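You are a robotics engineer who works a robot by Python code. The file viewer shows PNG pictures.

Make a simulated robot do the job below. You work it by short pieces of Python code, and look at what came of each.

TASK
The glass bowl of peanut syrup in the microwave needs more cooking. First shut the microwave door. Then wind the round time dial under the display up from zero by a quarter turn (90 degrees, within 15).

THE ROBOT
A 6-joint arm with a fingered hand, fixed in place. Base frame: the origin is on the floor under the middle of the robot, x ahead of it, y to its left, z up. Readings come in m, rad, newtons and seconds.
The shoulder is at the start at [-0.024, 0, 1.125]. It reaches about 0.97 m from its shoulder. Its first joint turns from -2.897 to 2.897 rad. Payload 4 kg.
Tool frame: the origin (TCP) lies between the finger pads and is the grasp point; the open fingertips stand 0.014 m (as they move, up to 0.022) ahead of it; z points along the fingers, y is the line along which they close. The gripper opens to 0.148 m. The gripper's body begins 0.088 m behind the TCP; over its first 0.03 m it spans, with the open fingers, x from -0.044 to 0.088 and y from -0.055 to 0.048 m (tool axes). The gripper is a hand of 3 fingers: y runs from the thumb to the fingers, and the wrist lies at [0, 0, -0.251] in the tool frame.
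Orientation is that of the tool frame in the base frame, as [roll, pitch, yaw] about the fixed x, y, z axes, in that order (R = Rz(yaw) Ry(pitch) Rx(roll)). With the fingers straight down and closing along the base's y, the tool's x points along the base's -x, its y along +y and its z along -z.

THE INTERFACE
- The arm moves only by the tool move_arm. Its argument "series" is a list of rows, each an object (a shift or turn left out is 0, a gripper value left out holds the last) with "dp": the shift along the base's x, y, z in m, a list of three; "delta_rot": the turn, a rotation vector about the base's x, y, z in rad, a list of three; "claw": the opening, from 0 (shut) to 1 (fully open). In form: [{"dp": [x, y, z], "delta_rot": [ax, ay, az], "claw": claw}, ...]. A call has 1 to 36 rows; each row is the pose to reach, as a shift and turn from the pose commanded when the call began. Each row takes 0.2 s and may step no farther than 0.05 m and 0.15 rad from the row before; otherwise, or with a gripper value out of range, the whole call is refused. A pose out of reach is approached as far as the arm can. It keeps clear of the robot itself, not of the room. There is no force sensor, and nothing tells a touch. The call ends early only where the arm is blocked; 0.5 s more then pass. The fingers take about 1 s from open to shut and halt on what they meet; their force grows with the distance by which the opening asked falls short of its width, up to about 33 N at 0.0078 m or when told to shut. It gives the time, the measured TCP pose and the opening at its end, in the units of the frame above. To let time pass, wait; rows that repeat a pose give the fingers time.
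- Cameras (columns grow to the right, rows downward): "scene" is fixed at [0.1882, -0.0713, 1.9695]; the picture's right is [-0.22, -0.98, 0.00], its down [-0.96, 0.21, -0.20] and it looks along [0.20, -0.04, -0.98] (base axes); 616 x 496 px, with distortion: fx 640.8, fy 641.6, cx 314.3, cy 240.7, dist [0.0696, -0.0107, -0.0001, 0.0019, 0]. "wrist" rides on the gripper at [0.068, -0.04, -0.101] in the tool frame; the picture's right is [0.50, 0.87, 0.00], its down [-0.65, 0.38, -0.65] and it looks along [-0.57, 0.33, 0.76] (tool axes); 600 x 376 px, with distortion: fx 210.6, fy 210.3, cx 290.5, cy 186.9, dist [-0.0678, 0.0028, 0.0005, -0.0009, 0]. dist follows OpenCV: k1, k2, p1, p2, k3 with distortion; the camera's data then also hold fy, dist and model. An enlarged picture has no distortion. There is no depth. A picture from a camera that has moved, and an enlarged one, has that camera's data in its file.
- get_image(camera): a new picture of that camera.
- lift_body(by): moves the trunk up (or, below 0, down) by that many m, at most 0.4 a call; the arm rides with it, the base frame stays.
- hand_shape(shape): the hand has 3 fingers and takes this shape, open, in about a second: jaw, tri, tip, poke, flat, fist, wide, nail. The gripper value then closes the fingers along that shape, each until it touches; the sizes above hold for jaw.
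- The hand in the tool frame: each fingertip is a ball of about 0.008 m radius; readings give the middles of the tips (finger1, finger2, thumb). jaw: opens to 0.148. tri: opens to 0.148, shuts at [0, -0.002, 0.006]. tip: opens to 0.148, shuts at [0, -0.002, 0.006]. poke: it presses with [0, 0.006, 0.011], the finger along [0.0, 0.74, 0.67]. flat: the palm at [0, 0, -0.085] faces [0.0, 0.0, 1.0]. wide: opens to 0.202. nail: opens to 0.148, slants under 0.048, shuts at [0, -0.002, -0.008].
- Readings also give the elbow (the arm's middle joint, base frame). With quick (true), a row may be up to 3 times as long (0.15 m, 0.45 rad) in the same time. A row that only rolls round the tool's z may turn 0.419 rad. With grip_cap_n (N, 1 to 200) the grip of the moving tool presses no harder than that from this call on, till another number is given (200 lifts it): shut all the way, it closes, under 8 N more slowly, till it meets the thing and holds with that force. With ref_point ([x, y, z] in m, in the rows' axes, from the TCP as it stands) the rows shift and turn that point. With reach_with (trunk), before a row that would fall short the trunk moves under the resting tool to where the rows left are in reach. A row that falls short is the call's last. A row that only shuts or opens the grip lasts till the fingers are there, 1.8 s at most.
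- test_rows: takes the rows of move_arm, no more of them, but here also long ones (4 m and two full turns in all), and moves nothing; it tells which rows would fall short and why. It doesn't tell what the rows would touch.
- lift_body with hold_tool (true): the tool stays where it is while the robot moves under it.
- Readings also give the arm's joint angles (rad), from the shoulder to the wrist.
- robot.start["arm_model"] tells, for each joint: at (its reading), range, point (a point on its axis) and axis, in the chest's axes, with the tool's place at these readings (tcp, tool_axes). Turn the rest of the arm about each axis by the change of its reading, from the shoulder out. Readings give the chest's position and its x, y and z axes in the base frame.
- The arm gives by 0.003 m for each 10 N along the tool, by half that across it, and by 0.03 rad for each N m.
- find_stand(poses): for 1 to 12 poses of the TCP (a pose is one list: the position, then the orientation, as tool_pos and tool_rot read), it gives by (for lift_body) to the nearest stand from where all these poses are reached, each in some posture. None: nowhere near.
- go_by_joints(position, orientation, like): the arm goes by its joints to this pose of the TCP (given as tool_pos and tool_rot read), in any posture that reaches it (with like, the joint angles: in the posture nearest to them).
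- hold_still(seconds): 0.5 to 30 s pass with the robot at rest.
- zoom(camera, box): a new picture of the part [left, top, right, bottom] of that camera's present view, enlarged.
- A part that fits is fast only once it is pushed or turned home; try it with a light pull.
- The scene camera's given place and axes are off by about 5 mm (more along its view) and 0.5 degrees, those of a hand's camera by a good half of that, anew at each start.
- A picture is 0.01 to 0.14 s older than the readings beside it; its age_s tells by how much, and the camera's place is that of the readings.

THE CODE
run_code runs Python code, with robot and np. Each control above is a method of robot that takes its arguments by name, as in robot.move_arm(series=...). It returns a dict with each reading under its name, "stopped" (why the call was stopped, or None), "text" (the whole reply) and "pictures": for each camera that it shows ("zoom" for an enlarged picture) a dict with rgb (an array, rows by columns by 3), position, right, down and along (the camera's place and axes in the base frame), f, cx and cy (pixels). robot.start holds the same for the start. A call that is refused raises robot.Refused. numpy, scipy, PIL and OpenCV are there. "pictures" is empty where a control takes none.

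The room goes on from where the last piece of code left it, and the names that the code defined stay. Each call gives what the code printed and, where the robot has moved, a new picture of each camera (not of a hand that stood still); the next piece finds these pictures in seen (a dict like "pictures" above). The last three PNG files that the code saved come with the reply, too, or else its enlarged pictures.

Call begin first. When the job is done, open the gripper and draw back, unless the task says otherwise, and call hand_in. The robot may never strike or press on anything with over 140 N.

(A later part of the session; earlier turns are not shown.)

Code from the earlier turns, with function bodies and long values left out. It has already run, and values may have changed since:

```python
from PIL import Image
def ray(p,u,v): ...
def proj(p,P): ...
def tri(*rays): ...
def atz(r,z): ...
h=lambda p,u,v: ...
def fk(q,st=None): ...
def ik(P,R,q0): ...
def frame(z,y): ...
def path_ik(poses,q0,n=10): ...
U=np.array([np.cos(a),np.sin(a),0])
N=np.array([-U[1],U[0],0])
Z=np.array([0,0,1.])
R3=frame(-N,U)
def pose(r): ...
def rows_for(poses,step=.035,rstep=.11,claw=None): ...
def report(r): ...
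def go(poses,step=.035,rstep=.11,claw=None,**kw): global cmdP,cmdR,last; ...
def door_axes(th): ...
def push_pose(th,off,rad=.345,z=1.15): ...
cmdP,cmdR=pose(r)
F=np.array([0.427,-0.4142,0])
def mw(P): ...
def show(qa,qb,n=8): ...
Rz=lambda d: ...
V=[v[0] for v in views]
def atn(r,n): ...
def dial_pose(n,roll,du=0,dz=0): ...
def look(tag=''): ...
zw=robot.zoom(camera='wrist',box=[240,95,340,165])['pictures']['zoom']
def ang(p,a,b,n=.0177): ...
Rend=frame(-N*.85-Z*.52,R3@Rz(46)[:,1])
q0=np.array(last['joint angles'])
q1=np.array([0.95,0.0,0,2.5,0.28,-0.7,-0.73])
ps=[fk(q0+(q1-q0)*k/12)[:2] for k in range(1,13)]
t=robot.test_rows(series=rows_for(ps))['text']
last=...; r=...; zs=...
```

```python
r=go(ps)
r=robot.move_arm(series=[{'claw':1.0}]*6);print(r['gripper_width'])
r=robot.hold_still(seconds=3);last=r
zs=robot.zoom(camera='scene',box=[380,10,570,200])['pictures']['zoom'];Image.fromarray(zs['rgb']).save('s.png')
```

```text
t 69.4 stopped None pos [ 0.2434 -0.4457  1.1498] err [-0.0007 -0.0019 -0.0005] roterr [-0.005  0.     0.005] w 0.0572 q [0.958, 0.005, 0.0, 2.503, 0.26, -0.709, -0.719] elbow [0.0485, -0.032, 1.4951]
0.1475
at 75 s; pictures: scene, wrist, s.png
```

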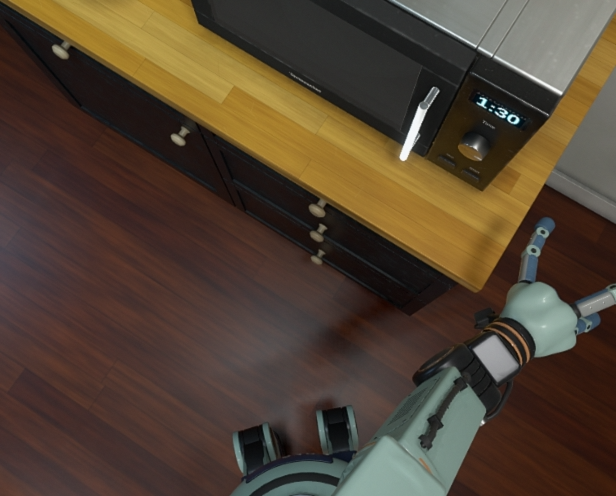

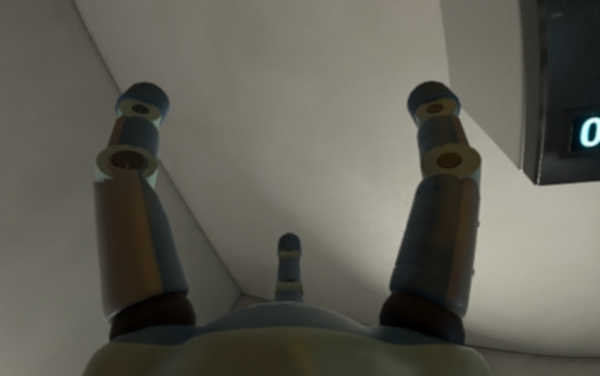

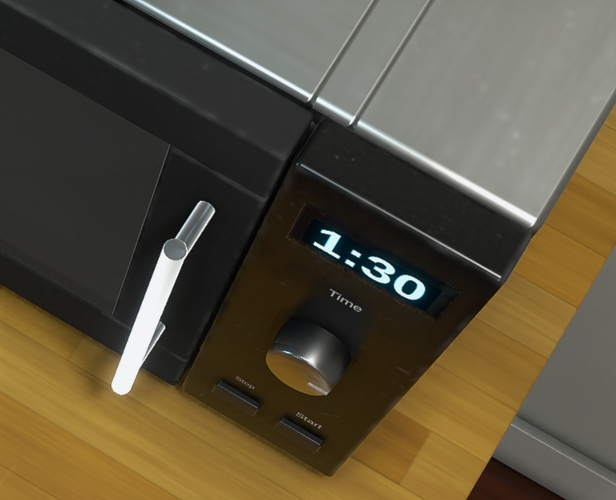

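Request:
hand_in()

```text
Handed in.
```

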